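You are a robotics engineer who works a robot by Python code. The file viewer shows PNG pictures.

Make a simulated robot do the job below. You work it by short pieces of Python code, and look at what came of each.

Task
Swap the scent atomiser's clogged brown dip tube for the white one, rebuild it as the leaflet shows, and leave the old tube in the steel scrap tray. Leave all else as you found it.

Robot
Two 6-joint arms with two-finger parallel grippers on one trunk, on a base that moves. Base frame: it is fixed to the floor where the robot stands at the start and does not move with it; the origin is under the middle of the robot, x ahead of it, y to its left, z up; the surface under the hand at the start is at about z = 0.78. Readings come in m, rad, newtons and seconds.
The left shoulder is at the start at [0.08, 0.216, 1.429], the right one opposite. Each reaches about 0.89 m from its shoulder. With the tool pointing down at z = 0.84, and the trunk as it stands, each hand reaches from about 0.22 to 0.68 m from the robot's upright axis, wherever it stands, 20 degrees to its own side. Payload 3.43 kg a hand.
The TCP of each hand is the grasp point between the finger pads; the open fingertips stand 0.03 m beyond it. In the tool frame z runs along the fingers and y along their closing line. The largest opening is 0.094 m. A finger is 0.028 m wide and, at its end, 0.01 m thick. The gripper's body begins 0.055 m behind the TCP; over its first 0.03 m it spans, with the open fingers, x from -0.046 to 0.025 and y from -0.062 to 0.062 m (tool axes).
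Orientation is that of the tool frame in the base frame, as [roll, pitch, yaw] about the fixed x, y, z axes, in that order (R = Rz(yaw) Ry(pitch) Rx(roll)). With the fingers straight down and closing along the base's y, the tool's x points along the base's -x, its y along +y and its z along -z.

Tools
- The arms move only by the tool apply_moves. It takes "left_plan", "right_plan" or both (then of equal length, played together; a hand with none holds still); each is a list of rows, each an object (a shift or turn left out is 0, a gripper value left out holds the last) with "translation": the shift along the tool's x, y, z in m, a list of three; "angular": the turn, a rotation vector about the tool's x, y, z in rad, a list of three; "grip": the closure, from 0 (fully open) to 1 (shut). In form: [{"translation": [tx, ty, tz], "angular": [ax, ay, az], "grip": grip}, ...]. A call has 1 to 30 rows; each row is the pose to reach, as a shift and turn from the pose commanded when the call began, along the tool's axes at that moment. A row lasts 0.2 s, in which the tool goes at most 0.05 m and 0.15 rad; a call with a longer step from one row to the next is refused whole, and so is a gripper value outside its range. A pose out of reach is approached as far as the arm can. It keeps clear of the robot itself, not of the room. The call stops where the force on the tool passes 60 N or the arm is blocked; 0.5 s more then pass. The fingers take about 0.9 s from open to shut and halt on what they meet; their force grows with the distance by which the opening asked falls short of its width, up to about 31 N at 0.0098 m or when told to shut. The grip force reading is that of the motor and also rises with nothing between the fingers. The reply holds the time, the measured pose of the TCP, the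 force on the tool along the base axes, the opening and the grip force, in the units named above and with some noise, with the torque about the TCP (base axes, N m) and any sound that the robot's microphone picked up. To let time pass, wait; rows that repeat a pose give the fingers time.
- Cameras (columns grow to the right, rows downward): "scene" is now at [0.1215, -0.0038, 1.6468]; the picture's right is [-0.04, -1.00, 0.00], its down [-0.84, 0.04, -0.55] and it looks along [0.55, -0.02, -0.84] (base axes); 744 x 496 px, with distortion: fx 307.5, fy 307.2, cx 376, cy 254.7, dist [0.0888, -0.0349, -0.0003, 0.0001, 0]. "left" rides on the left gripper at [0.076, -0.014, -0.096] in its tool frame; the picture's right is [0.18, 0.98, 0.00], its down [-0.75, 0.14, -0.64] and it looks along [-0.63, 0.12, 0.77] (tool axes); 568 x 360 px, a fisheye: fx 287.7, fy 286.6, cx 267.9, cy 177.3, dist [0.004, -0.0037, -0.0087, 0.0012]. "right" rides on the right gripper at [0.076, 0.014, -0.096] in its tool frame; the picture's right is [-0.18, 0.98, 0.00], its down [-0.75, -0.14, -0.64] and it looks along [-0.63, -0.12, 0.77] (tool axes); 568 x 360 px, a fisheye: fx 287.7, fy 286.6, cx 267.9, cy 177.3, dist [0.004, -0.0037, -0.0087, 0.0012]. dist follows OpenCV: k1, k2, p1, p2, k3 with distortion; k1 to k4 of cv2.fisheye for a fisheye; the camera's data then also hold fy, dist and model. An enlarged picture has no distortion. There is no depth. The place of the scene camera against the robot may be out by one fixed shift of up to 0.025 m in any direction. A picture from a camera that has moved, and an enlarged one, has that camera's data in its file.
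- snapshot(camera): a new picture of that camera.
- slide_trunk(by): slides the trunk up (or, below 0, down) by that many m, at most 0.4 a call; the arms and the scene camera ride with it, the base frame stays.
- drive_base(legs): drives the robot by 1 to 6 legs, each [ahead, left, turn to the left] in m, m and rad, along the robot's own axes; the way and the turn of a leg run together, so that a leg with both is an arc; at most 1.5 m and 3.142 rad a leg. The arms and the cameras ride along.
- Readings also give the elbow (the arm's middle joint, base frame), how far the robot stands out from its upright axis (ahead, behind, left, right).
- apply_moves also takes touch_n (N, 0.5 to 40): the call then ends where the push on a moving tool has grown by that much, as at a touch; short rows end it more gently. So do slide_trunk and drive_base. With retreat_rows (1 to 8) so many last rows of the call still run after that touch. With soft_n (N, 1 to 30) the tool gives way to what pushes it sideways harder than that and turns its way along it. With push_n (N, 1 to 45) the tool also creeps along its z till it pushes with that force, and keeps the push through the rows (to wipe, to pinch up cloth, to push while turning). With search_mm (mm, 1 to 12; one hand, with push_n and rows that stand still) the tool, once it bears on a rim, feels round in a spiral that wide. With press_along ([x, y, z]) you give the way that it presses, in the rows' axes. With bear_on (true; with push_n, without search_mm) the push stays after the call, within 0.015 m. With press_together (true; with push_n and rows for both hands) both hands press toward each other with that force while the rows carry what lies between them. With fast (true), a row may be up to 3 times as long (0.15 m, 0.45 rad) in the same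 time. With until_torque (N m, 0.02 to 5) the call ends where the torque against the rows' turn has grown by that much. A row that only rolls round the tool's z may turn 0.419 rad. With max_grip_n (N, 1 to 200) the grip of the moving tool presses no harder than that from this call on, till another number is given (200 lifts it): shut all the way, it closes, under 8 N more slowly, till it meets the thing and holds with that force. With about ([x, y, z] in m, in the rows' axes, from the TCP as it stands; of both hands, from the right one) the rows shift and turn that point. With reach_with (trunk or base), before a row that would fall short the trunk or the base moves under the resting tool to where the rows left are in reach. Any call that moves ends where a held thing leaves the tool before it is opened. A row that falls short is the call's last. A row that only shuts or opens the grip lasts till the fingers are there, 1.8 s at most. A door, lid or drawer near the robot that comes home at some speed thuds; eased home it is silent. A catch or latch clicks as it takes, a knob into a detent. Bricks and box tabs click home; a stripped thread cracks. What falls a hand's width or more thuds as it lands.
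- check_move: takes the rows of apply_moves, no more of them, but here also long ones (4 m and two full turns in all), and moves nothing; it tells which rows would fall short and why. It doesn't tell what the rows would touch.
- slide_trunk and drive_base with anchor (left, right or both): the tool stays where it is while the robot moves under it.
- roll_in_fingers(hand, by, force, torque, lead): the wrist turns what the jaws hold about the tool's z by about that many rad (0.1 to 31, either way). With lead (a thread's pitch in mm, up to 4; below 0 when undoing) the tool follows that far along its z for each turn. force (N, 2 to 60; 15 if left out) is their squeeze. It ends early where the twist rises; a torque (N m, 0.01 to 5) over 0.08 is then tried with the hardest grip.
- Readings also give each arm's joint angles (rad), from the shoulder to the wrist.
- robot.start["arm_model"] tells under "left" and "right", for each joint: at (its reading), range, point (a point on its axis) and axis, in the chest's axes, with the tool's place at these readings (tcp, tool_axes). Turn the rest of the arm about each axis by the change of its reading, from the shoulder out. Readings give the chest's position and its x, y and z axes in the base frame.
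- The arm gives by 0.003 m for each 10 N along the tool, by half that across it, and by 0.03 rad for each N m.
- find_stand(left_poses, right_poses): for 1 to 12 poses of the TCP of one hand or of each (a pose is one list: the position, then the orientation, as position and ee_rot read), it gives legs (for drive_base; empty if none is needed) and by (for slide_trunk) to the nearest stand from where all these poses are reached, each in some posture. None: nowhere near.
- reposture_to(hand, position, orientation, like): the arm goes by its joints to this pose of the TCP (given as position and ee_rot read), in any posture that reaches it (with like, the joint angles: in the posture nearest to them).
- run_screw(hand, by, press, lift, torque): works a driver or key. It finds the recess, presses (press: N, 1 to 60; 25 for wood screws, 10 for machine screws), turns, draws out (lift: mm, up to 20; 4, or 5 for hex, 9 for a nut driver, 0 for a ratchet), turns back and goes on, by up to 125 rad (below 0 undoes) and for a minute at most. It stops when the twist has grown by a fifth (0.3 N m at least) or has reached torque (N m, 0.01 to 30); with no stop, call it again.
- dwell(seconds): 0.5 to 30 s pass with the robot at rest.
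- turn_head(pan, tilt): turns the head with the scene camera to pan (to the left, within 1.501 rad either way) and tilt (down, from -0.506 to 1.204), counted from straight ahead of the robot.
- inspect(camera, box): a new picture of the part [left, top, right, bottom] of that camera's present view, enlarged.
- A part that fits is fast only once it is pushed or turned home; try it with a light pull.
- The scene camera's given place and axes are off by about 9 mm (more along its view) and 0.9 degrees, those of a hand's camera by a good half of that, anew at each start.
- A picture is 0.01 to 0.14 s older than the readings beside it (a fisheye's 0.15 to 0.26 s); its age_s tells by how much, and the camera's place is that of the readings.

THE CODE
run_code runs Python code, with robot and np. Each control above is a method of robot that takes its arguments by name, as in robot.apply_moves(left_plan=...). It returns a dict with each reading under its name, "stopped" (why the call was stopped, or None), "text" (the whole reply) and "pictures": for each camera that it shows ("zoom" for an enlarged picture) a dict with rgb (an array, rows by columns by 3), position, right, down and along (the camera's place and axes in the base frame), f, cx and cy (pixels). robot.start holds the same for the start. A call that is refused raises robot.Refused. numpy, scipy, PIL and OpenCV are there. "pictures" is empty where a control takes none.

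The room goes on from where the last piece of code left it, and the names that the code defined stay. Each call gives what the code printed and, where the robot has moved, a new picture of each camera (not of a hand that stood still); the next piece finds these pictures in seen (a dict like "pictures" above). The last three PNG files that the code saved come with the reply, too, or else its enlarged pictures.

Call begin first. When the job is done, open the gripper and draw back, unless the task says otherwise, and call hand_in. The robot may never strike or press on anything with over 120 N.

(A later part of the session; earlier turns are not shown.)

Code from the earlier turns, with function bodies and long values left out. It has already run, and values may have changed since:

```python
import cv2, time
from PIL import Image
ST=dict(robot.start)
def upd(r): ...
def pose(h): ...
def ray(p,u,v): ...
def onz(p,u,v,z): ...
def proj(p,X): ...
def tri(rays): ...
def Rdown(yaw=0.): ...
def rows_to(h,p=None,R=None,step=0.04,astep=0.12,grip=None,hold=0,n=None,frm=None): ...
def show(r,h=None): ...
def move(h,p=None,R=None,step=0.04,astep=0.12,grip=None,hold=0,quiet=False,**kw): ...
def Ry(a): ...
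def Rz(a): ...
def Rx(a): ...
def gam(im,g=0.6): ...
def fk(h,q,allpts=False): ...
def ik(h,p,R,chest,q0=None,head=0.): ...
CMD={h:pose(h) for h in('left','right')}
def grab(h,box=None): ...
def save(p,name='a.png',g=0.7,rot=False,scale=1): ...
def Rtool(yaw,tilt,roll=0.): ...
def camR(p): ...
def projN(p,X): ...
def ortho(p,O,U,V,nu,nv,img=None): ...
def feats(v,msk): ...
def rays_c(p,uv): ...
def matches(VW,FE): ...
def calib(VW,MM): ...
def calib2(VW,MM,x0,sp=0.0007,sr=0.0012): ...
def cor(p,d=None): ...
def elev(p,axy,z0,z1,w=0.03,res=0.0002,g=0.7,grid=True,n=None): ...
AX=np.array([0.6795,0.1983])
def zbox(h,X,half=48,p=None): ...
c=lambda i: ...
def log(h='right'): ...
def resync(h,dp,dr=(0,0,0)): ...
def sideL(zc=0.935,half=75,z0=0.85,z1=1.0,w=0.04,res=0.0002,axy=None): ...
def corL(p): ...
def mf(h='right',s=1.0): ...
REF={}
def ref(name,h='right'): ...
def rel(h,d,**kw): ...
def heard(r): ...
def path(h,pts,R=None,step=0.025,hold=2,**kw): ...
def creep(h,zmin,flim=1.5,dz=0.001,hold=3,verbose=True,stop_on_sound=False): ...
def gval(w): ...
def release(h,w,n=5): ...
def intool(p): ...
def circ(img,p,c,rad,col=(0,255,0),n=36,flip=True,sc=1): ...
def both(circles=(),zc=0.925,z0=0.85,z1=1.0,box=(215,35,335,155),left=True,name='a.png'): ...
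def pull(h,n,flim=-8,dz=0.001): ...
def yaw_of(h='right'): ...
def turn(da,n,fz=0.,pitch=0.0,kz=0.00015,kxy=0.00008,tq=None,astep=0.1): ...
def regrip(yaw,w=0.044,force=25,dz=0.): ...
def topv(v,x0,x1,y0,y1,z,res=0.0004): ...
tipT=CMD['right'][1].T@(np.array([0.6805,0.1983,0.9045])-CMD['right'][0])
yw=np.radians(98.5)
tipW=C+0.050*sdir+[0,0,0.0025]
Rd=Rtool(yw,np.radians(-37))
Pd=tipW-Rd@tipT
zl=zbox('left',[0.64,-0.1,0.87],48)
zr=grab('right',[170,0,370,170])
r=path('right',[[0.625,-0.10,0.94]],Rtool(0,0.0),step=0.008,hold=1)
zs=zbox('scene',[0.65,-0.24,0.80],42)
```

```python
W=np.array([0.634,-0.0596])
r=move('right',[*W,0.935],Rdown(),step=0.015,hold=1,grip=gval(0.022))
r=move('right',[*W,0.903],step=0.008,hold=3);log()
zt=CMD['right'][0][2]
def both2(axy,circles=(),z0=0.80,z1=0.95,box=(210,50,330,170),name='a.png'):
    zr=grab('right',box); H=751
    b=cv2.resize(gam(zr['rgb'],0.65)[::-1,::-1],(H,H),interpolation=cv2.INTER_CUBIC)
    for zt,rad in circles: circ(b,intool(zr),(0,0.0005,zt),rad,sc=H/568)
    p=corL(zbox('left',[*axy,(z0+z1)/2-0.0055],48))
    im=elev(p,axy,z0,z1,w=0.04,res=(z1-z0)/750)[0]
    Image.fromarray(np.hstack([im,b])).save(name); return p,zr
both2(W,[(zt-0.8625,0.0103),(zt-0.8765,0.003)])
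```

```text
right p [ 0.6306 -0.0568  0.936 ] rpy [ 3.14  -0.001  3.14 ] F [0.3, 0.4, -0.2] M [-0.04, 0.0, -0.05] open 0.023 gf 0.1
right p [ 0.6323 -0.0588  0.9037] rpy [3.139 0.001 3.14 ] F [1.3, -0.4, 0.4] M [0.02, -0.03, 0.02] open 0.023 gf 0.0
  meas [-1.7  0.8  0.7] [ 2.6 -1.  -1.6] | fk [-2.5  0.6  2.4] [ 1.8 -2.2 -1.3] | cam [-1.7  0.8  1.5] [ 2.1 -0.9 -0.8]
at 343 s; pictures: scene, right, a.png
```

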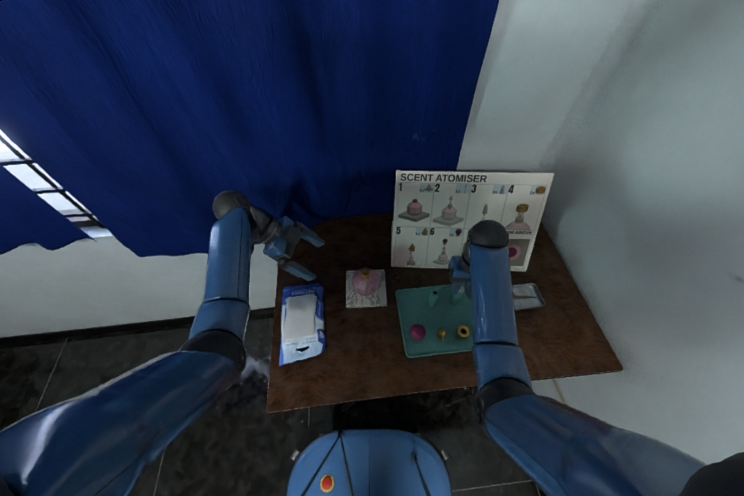

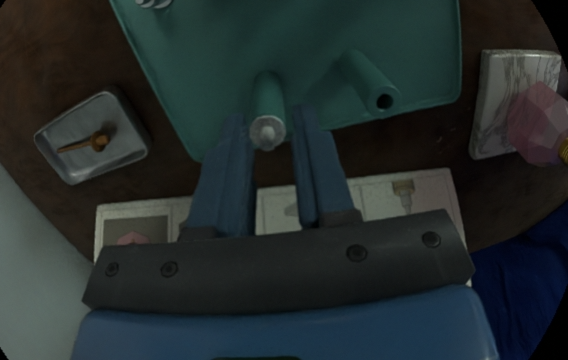

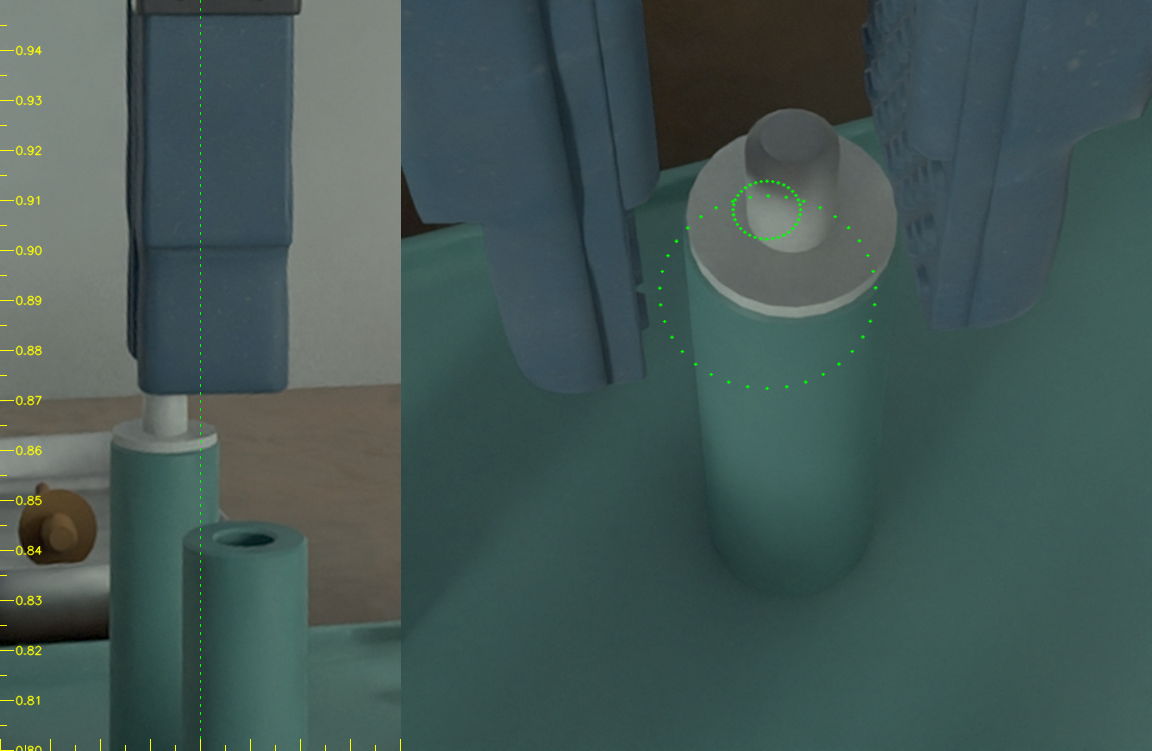

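```python
r=rel('right',[0.008,-0.0022,0],step=0.004,hold=2)
r=rel('right',[0,0,-0.0075],step=0.003,hold=3);log()
W=np.array([0.641,-0.061]);zt=CMD['right'][0][2]+0.0007
both2(W,[(zt-0.8625,0.0103),(zt-0.8765,0.003)])
```

```text
right p [ 0.6407 -0.0612  0.9052] rpy [3.139 0.001 3.14 ] F [-0.1, 0.8, -0.4] M [-0.02, -0.01, -0.03] open 0.023 gf 0.0
right p [ 0.6397 -0.0618  0.899 ] rpy [3.139 0.001 3.14 ] F [0.3, -0.9, 0.1] M [-0.05, 0.03, 0.0] open 0.023 gf 0.0
  meas [-2.3  0.   3.5] [ 2.6 -1.  -1.6] | fk [-2.1  0.   3.3] [ 1.8 -2.1 -1.4] | cam [-1.3 -0.3  1.2] [ 1.4 -0.6  0.4]
at 345 s; pictures: scene, right, a.png
```

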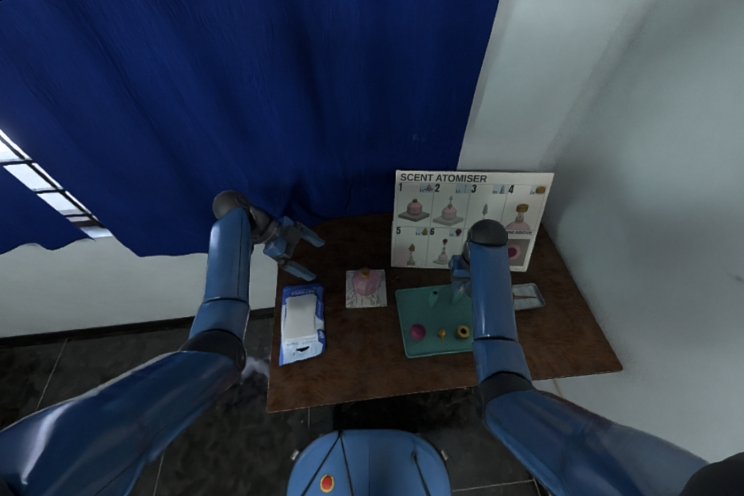

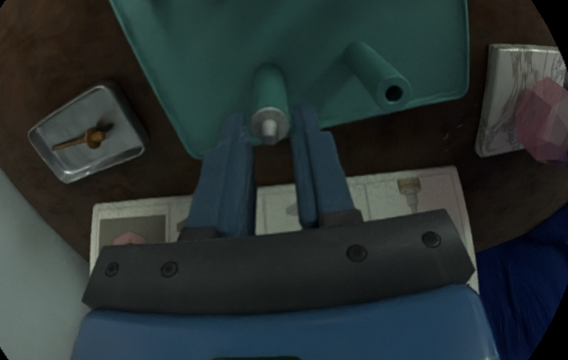

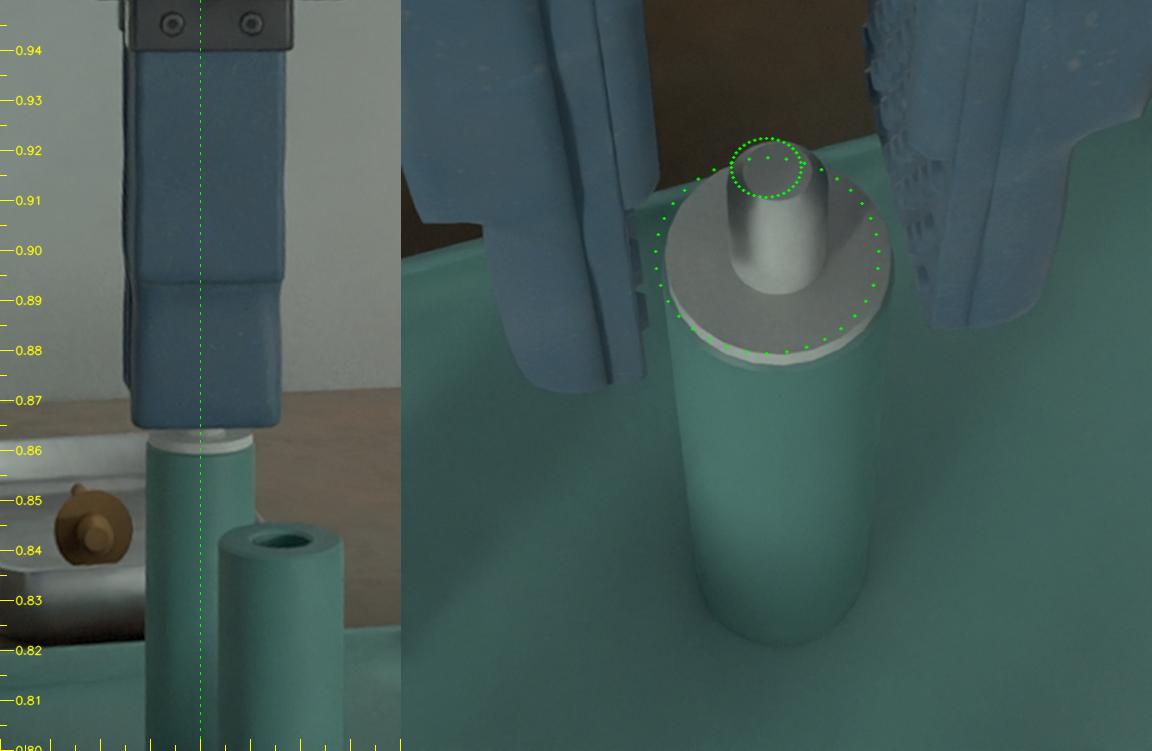

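```python
r=rel('right',[0.0002,-0.0008,-0.0035],step=0.002,hold=3)
r=move('right',grip=1.0,hold=6,max_grip_n=18);heard(r);mf()
zt=CMD['right'][0][2]+0.0015
both2(W,[(zt-0.8625,0.0103),(zt-0.8765,0.003)],name='b.png')
ref('white_holder')
pull('right',3,-2.5,0.002)
if ST['right_mean force'][2]>-1.5:
    pull('right',7,-2,0.0115)
both2(W,z0=0.83,z1=0.98,box=(200,10,340,150))
```

```text
right p [ 0.6396 -0.0628  0.8929] rpy [3.139 0.001 3.14 ] F [-0.4, -0.6, 0.3] M [0.03, 0.0, -0.03] open 0.023 gf 0.2
right p [ 0.6395 -0.0632  0.8932] rpy [ 3.14  -0.001  3.14 ] F [0.0, 0.0, 1.2] M [-0.03, 0.02, 0.03] open 0.0075 gf 18.8
  meanF [ 0.27 -0.63  0.98] M [0.02, 0.0, 0.02] open 0.0075 gf 19.6 p [0.6395, -0.0632, 0.8932]
  z 0.8940 [0.6395, -0.0616, 0.894] [-0.26, -1.3, -0.33] 0.0075  
  z 0.8960 [0.6408, -0.0619, 0.8967] [-0.02, -0.43, 0.17] 0.0075  
  z 0.8980 [0.6404, -0.0629, 0.8992] [-0.29, 0.14, 0.44] 0.0075  
  z 0.9095 [0.6399, -0.0621, 0.9109] [0.21, -0.34, 0.44] 0.0075  
  z 0.9210 [0.64, -0.0619, 0.9207] [-0.05, -0.07, 0.48] 0.0075  
  z 0.9325 [0.6393, -0.0633, 0.9325] [-0.45, -0.16, 0.32] 0.0075  
  z 0.9440 [0.6408, -0.0625, 0.9451] [-0.14, -0.59, 0.58] 0.0075  
  z 0.9555 [0.6405, -0.0618, 0.9551] [-0.07, -0.1, 0.02] 0.0075  
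  z 0.9670 [0.6405, -0.063, 0.9665] [-0.02, 0.04, 0.23] 0.0075  
  z 0.9785 [0.6413, -0.0612, 0.979] [-0.31, -0.02, -0.12] 0.0075
at 359 s; pictures: scene, right, b.png, a.png
```

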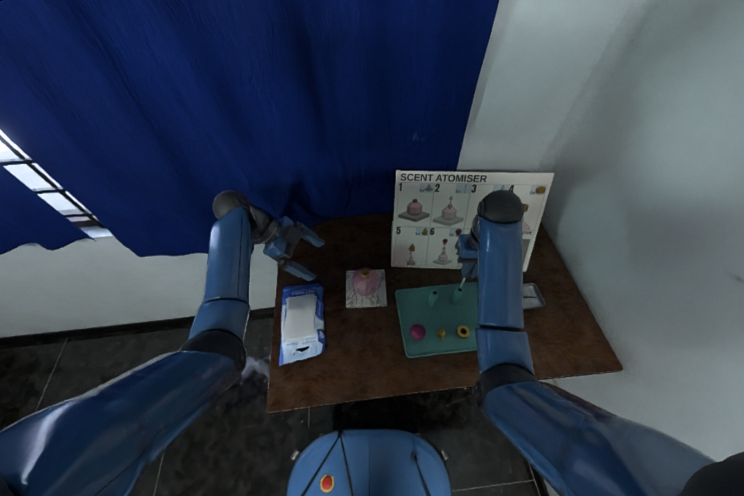

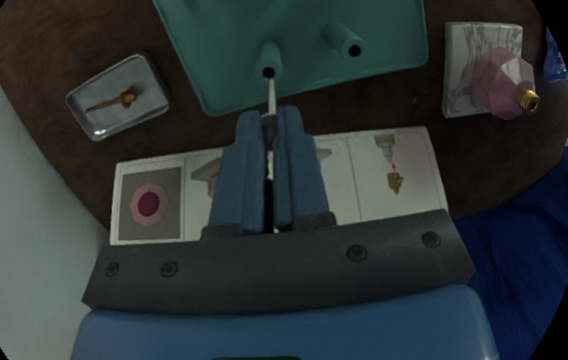

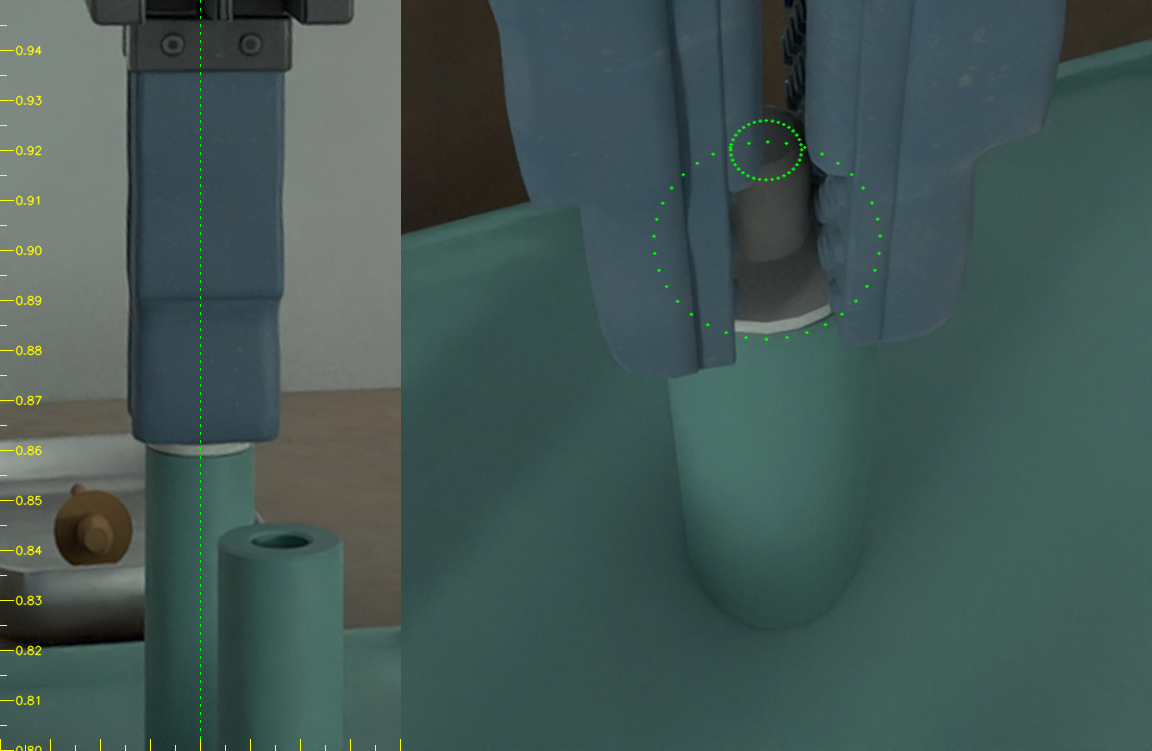

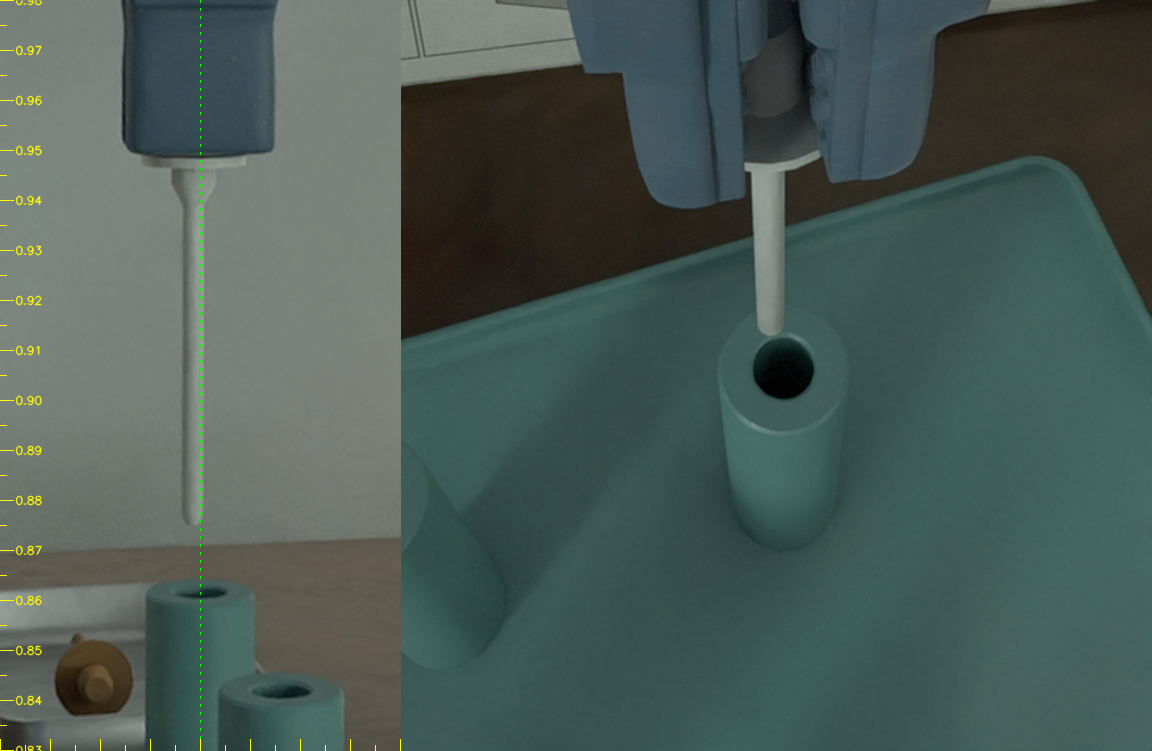

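```python
r=path('right',[[0.67,-0.02,0.992],[0.678,0.10,1.008],[0.679,0.198,1.008]],step=0.015,hold=1)
r=move('right',[0.679,0.198,0.996],step=0.004,hold=3);log()
p,zr=both(box=(225,25,315,115),zc=0.92,z0=0.85,z1=1.0)
```

```text
right p [0.6799 0.197  1.0078] rpy [ 3.139 -0.001  3.14 ] F [-0.3, 0.2, 0.0] M [-0.02, 0.03, 0.01] open 0.0075 gf 19.1
right p [0.6788 0.1985 0.9956] rpy [ 3.139 -0.001  3.14 ] F [0.5, 0.4, 0.1] M [0.01, 0.0, 0.01] open 0.0075 gf 19.0
  meas [-0.2  0.5 -0.4] [ 2.6  1.  -1.6] | fk [0.2 0.5 1.2] [ 0.4 -0.9 -1.7] | cam [ 1.   0.4 -0.1] [ 1.2  0.3 -2.6]
at 365 s; pictures: scene, right, a.png
```

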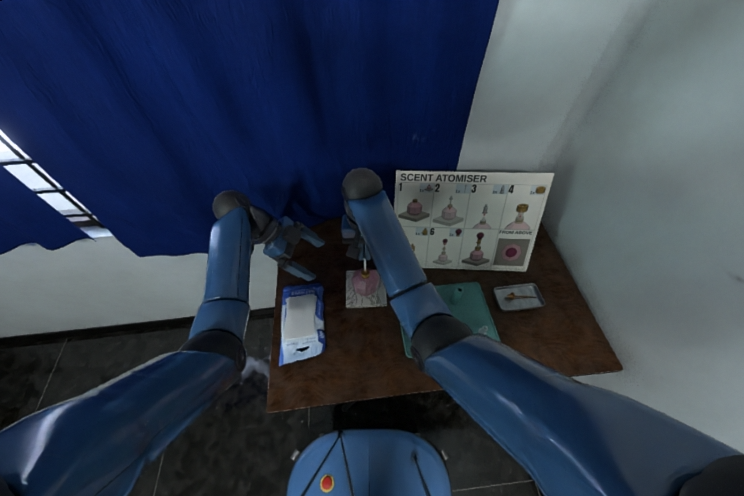

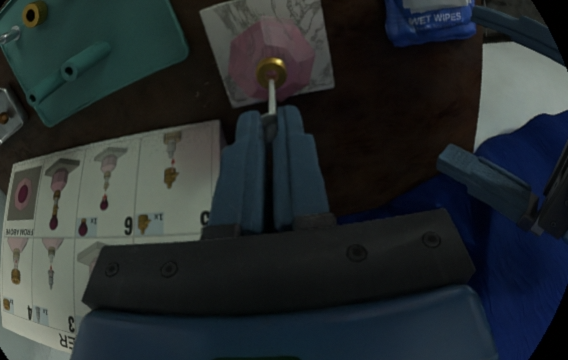

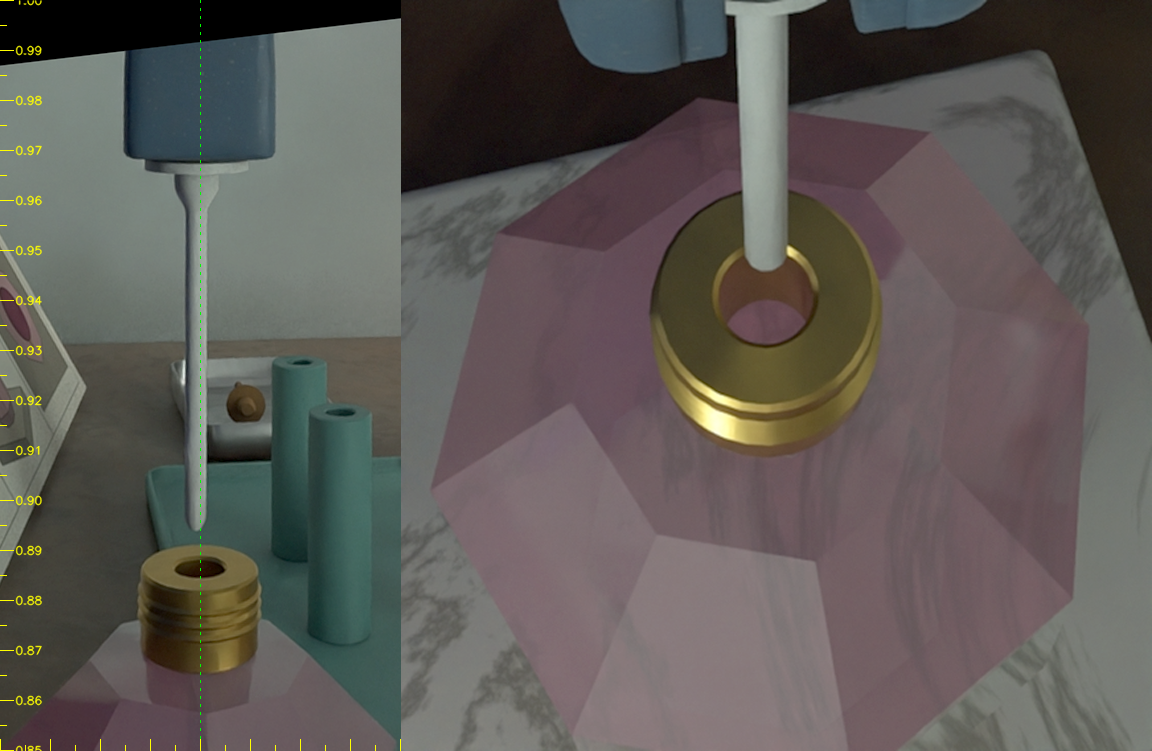

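```python
rel('right',[-0.0003,0,-0.002],hold=1,quiet=True)
creep('right',0.9285,1.5,dz=0.0095,hold=2)
p,zr=both(box=(215,50,325,160),zc=0.9,z0=0.83,z1=0.98)
```

```text
z 0.9845 [0.6796, 0.1986, 0.9853] [ 0.    0.01 -0.45] [0.01, 0.02, -0.01] 0.0075  
  z 0.9750 [0.678, 0.1973, 0.9766] [ 0.34  0.08 -0.33] [-0.01, 0.01, 0.0] 0.0075  
  z 0.9655 [0.6782, 0.1987, 0.9676] [ 0.38 -0.71 -0.22] [0.0, 0.01, 0.02] 0.0075  
  z 0.9560 [0.6792, 0.1978, 0.9584] [ 0.45 -0.24  0.1 ] [0.02, -0.03, -0.02] 0.0075  
  z 0.9465 [0.679, 0.1961, 0.9479] [ 0.04  0.28 -0.13] [0.0, -0.01, 0.0] 0.0075  
  z 0.9370 [0.6795, 0.1959, 0.9387] [ 0.15 -0.26 -0.16] [0.02, -0.02, 0.02] 0.0075  
  z 0.9275 [0.6789, 0.1964, 0.9298] [-0.16 -0.25  0.02] [0.0, -0.02, 0.0] 0.0075
at 371 s; pictures: scene, right, a.png
```

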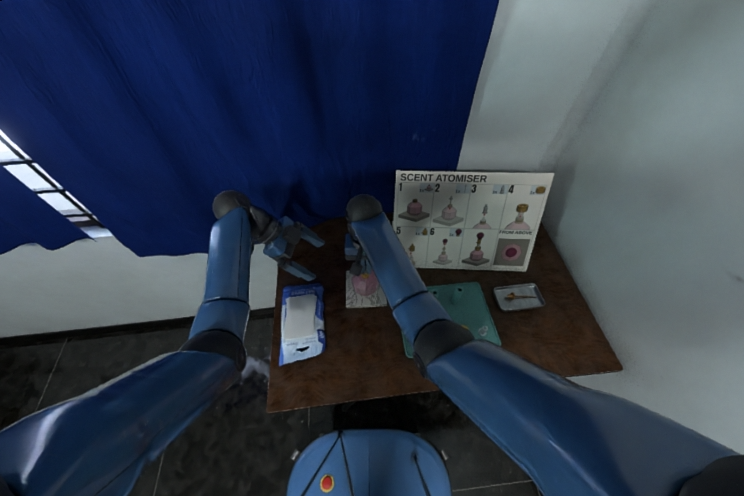

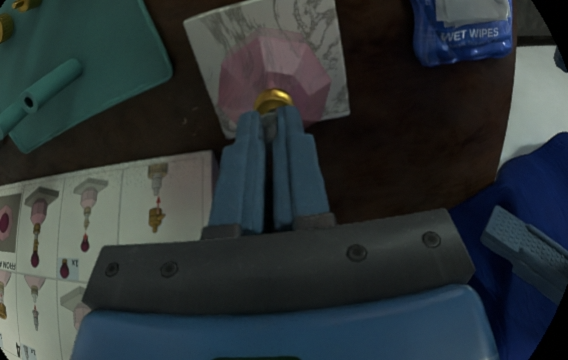

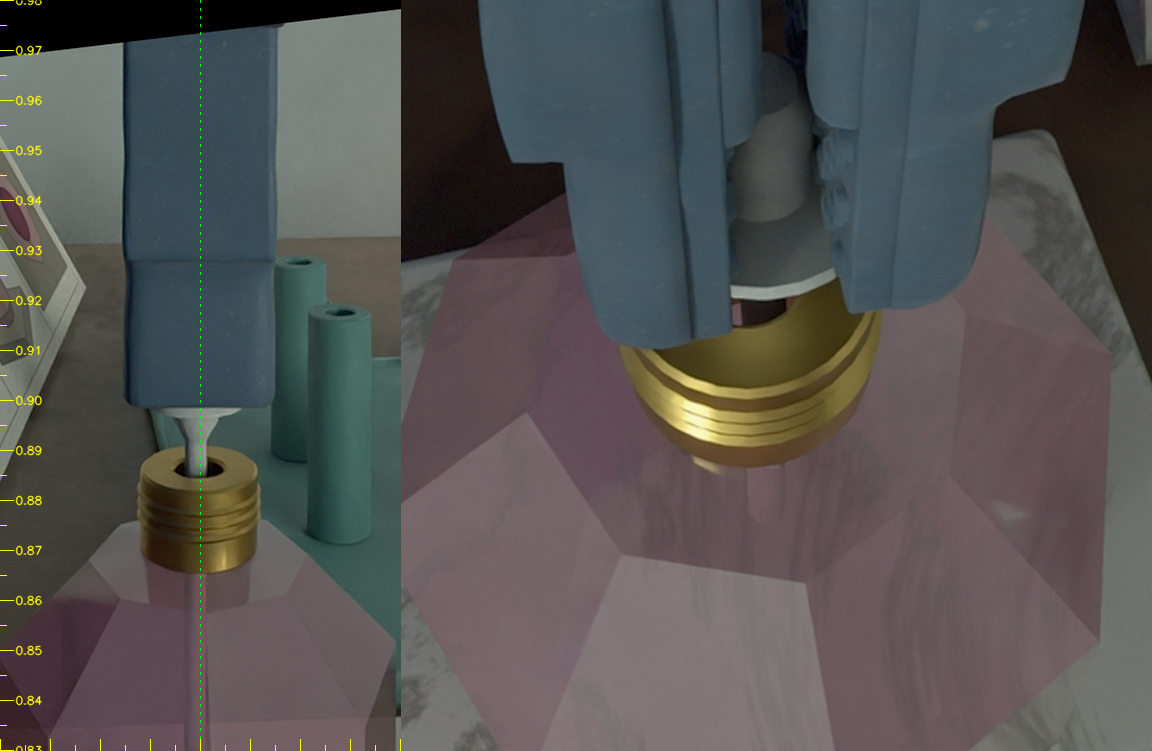

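```python
rel('right',[-0.0003,0.0012,-0.003],hold=3,quiet=True)
p,zr=both(box=(215,50,325,160),zc=0.9,z0=0.83,z1=0.98,name='b.png')
creep('right',0.912,2.5,dz=0.001)
p,zr=both(box=(215,50,325,160),zc=0.9,z0=0.83,z1=0.98)
```

```text
z 0.9235 [0.6789, 0.1998, 0.9253] [ 0.08 -0.29  0.22] [0.01, -0.01, -0.02] 0.0075  
  z 0.9225 [0.6783, 0.1993, 0.9235] [-0.2   0.32 -0.27] [-0.04, -0.01, 0.0] 0.0075  
  z 0.9215 [0.6776, 0.1994, 0.9231] [-0.32 -0.22 -0.02] [-0.01, -0.01, -0.02] 0.0075  
  z 0.9205 [0.6797, 0.1989, 0.922] [ 0.   -0.2   0.11] [0.01, 0.01, 0.02] 0.0075  
  z 0.9195 [0.678, 0.1982, 0.9196] [ 0.39 -0.27  0.27] [0.03, -0.03, -0.01] 0.0075  
  z 0.9185 [0.6787, 0.1983, 0.9193] [-0.05 -0.27 -0.15] [0.01, 0.0, 0.0] 0.0075  
  z 0.9175 [0.678, 0.1985, 0.9186] [0.75 0.1  0.16] [0.0, -0.02, -0.02] 0.0075  
  z 0.9165 [0.6781, 0.1989, 0.9171] [1.44 0.02 0.38] [0.01, -0.05, -0.02] 0.0075  
  z 0.9155 [0.6788, 0.1981, 0.9157] [-0.01 -0.22  1.79] [-0.03, 0.0, 0.02] 0.0075  
  z 0.9145 [0.6777, 0.1986, 0.9166] [-0.26 -1.4   3.17] [-0.02, 0.01, 0.01] 0.0075
at 381 s; pictures: scene, right, b.png, a.png
```

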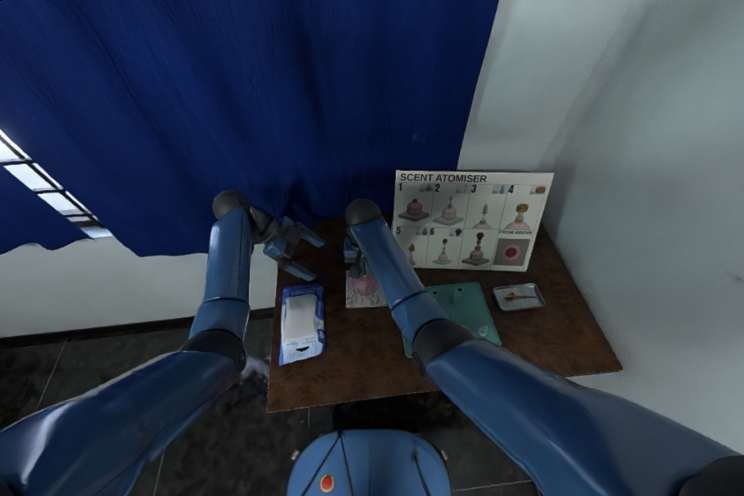

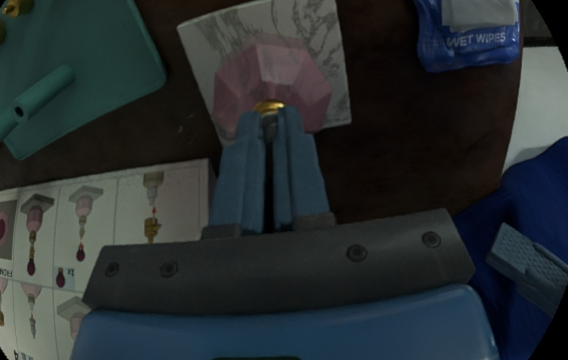

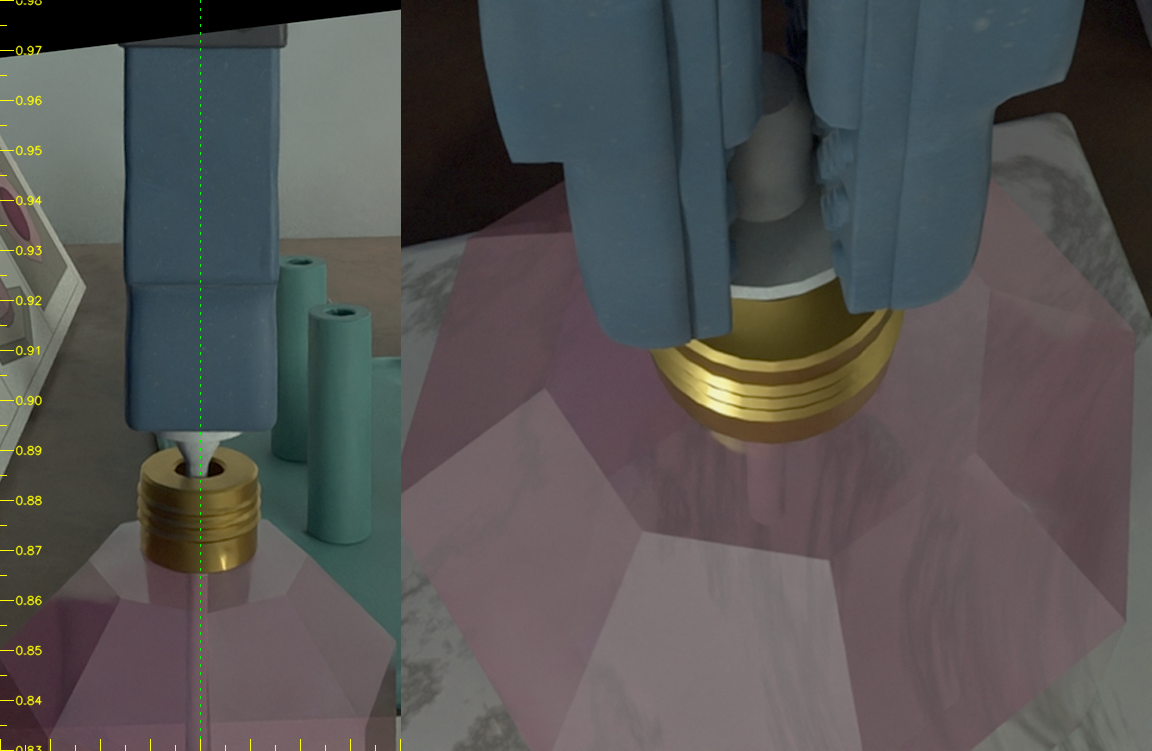

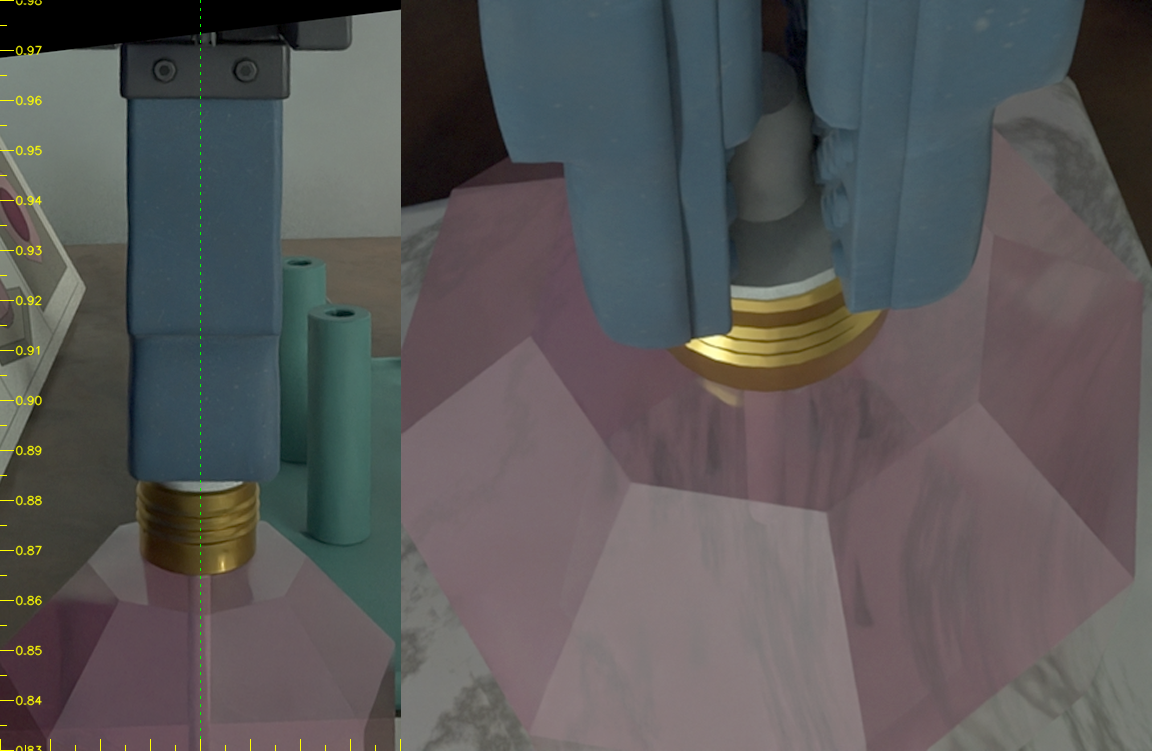

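```python
rel('right',[0,0,0.0006],hold=2,quiet=True)
release('right',0.028)
r=move('right',[*CMD['right'][0][:2],0.958],step=0.008,hold=2);heard(r)
p,zr=both(box=(210,40,330,160),zc=0.9,z0=0.83,z1=0.98)
Image.fromarray(np.hstack([elev(q,AX,0.86,0.915,w=0.02,res=0.0001)[0] for q in (REF['pump_up']['left'],p)])).save('b.png')
```

```text
right p [0.6781 0.1997 0.9158] rpy [ 3.14  -0.003  3.14 ] F [1.1, 0.6, 0.6] M [0.0, 0.0, 0.02] open 0.028 gf 0.0
right p [0.6797 0.1995 0.9603] rpy [ 3.14  -0.001  3.14 ] F [1.0, 0.4, 0.0] M [0.02, 0.03, -0.02] open 0.028 gf 0.0
at 386 s; pictures: scene, right, a.png, b.png
```

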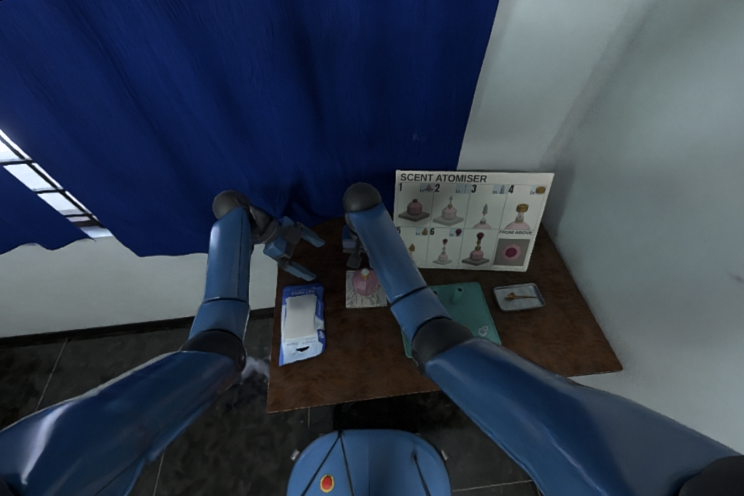

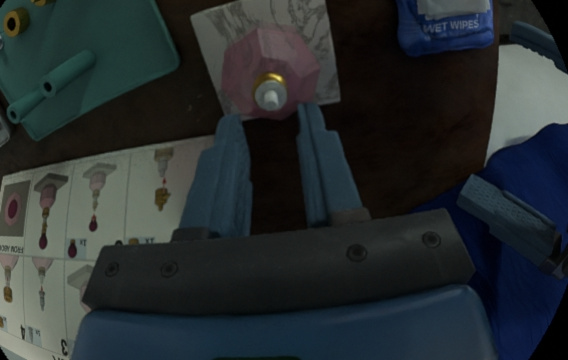

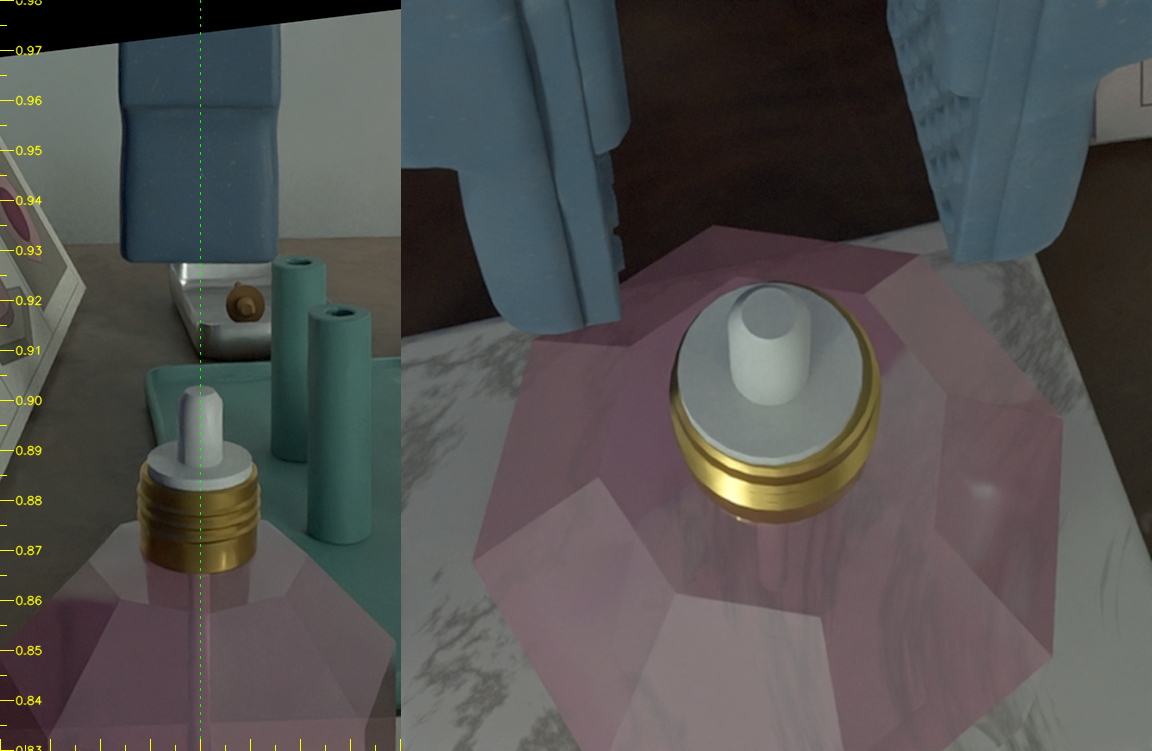

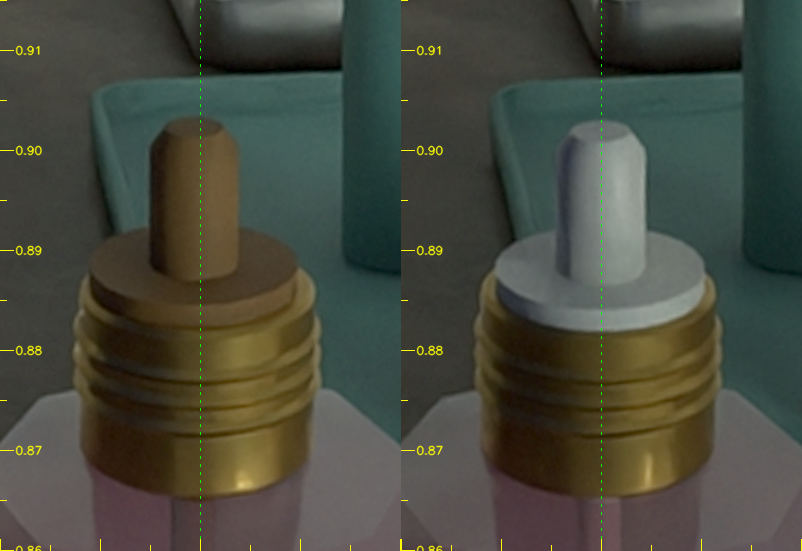

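```python
Pp=REF['pump_tray']['cmd'][0];print(Pp)
r=path('right',[[0.655,0.12,0.96],[0.57,-0.04,0.94],[*Pp[:2],0.91],[*Pp[:2],0.87]],hold=1)
r=move('right',Pp+[0,0,0.0003],step=0.008,hold=3);log()
def cmpref(name,circles=(),out='a.png'):
    zr=grab('right',[200,20,340,160])
    a=gam(REF[name]['zoom']['rgb'],0.6)[::-1,::-1].copy();b=gam(zr['rgb'],0.6)[::-1,::-1].copy()
    for im in (a,b):
        for zt,rad in circles: circ(im,intool(zr),(0,0.0006,zt),rad)
    Image.fromarray(np.hstack([a,b])).save(out)
cmpref('pump_tray',[(0.929-0.9285,0.0025),(0.929-0.891,0.011)])
```

```text
[ 0.55   -0.128   0.8255]
right p [ 0.5479 -0.1267  0.8686] rpy [ 3.14  -0.003  3.14 ] F [0.0, 0.1, -0.1] M [-0.01, -0.02, -0.01] open 0.028 gf 0.1
right p [ 0.5476 -0.1259  0.8256] rpy [ 3.14  -0.001  3.14 ] F [0.9, -0.3, 0.0] M [-0.05, 0.03, -0.03] open 0.028 gf 0.0
  meas [-2.4  2.1 -0.2] [ 1.6  1.  -1.6] | fk [-2.3  2.4  1.9] [ 0.  -0.1 -3.7] | cam [-1.8  1.   0.2] [-1.5  1.5 -3. ]
at 391 s; pictures: scene, right, a.png
```

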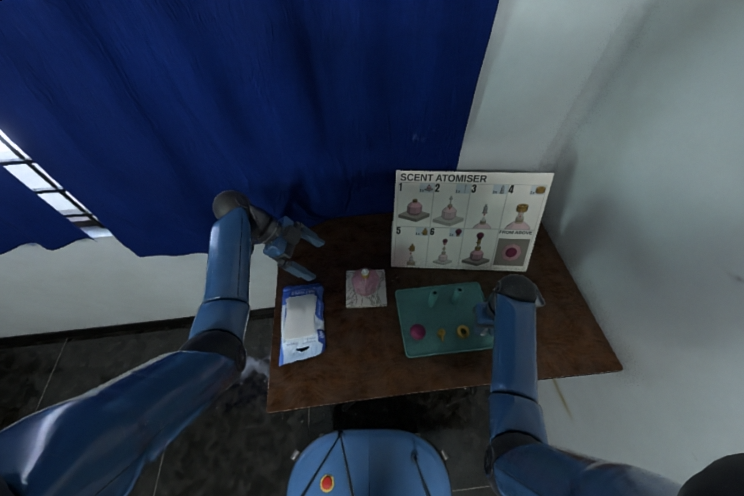

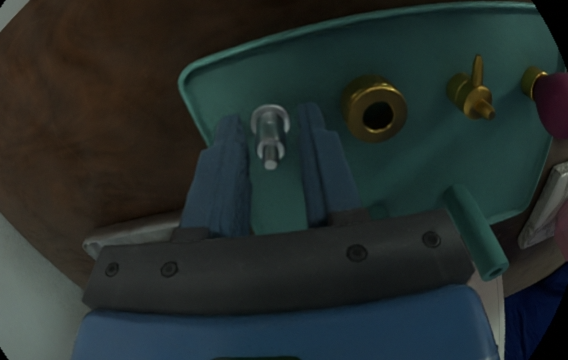

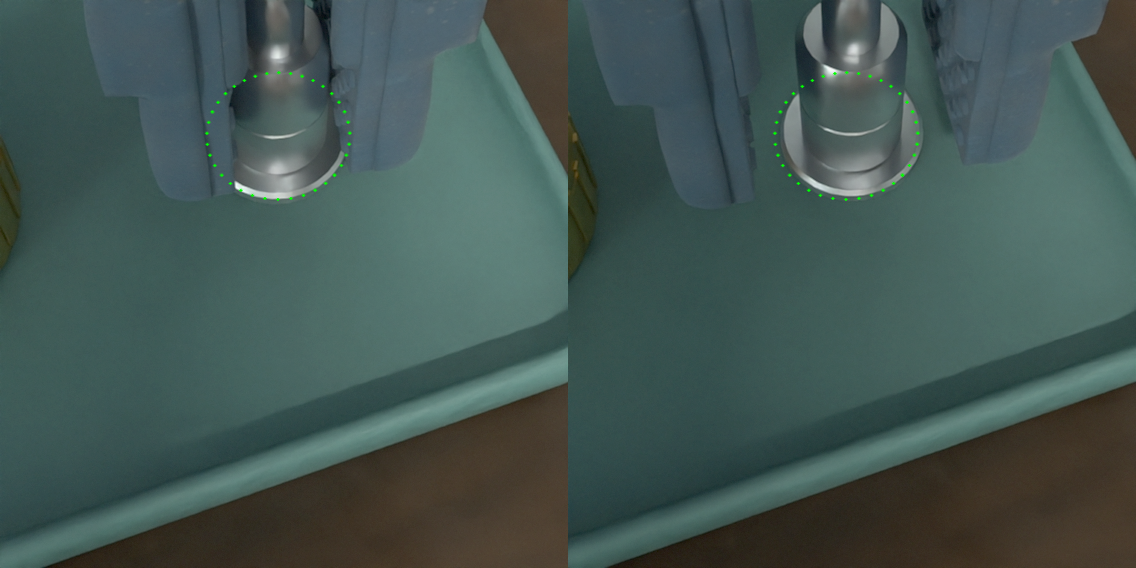

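```python
rel('right',[0,-0.0006,0],hold=2,quiet=True)
r=move('right',grip=1.0,hold=6,max_grip_n=18);heard(r)
cmpref('pump_tray',[(0.929-0.891,0.011)],'b.png')
r=rel('right',[0,0,0.02],step=0.005,hold=0,quiet=True)
r=path('right',[[*Pp[:2],0.91],[0.57,-0.04,0.945],[0.655,0.12,0.965],[0.679,0.1988,0.965]],hold=1)
r=move('right',[0.679,0.1988,0.947],step=0.005,hold=3);log()
p,zr=both(box=(215,45,325,155),zc=0.9,z0=0.85,z1=0.95)
```

```text
right p [ 0.5481 -0.1278  0.8263] rpy [ 3.14  -0.003  3.138] F [0.5, 0.1, 0.3] M [0.0, 0.02, 0.01] open 0.0145 gf 16.8
right p [0.6773 0.2009 0.9657] rpy [ 3.14  -0.003  3.138] F [-0.7, -0.1, 0.4] M [0.01, 0.02, 0.01] open 0.0145 gf 16.3
right p [0.6775 0.1996 0.9486] rpy [ 3.14  -0.003  3.138] F [0.2, 0.4, -0.7] M [0.01, 0.0, -0.02] open 0.0145 gf 16.4
  meas [-1.5  0.8  1.6] [ 1.6  3.  -3.6] | fk [-1.3  0.7  2. ] [-0.5  0.8 -1.7] | cam [-0.4  0.1  1. ] [ 0.3  1.2 -3. ]
at 402 s; pictures: scene, right, b.png, a.png
```

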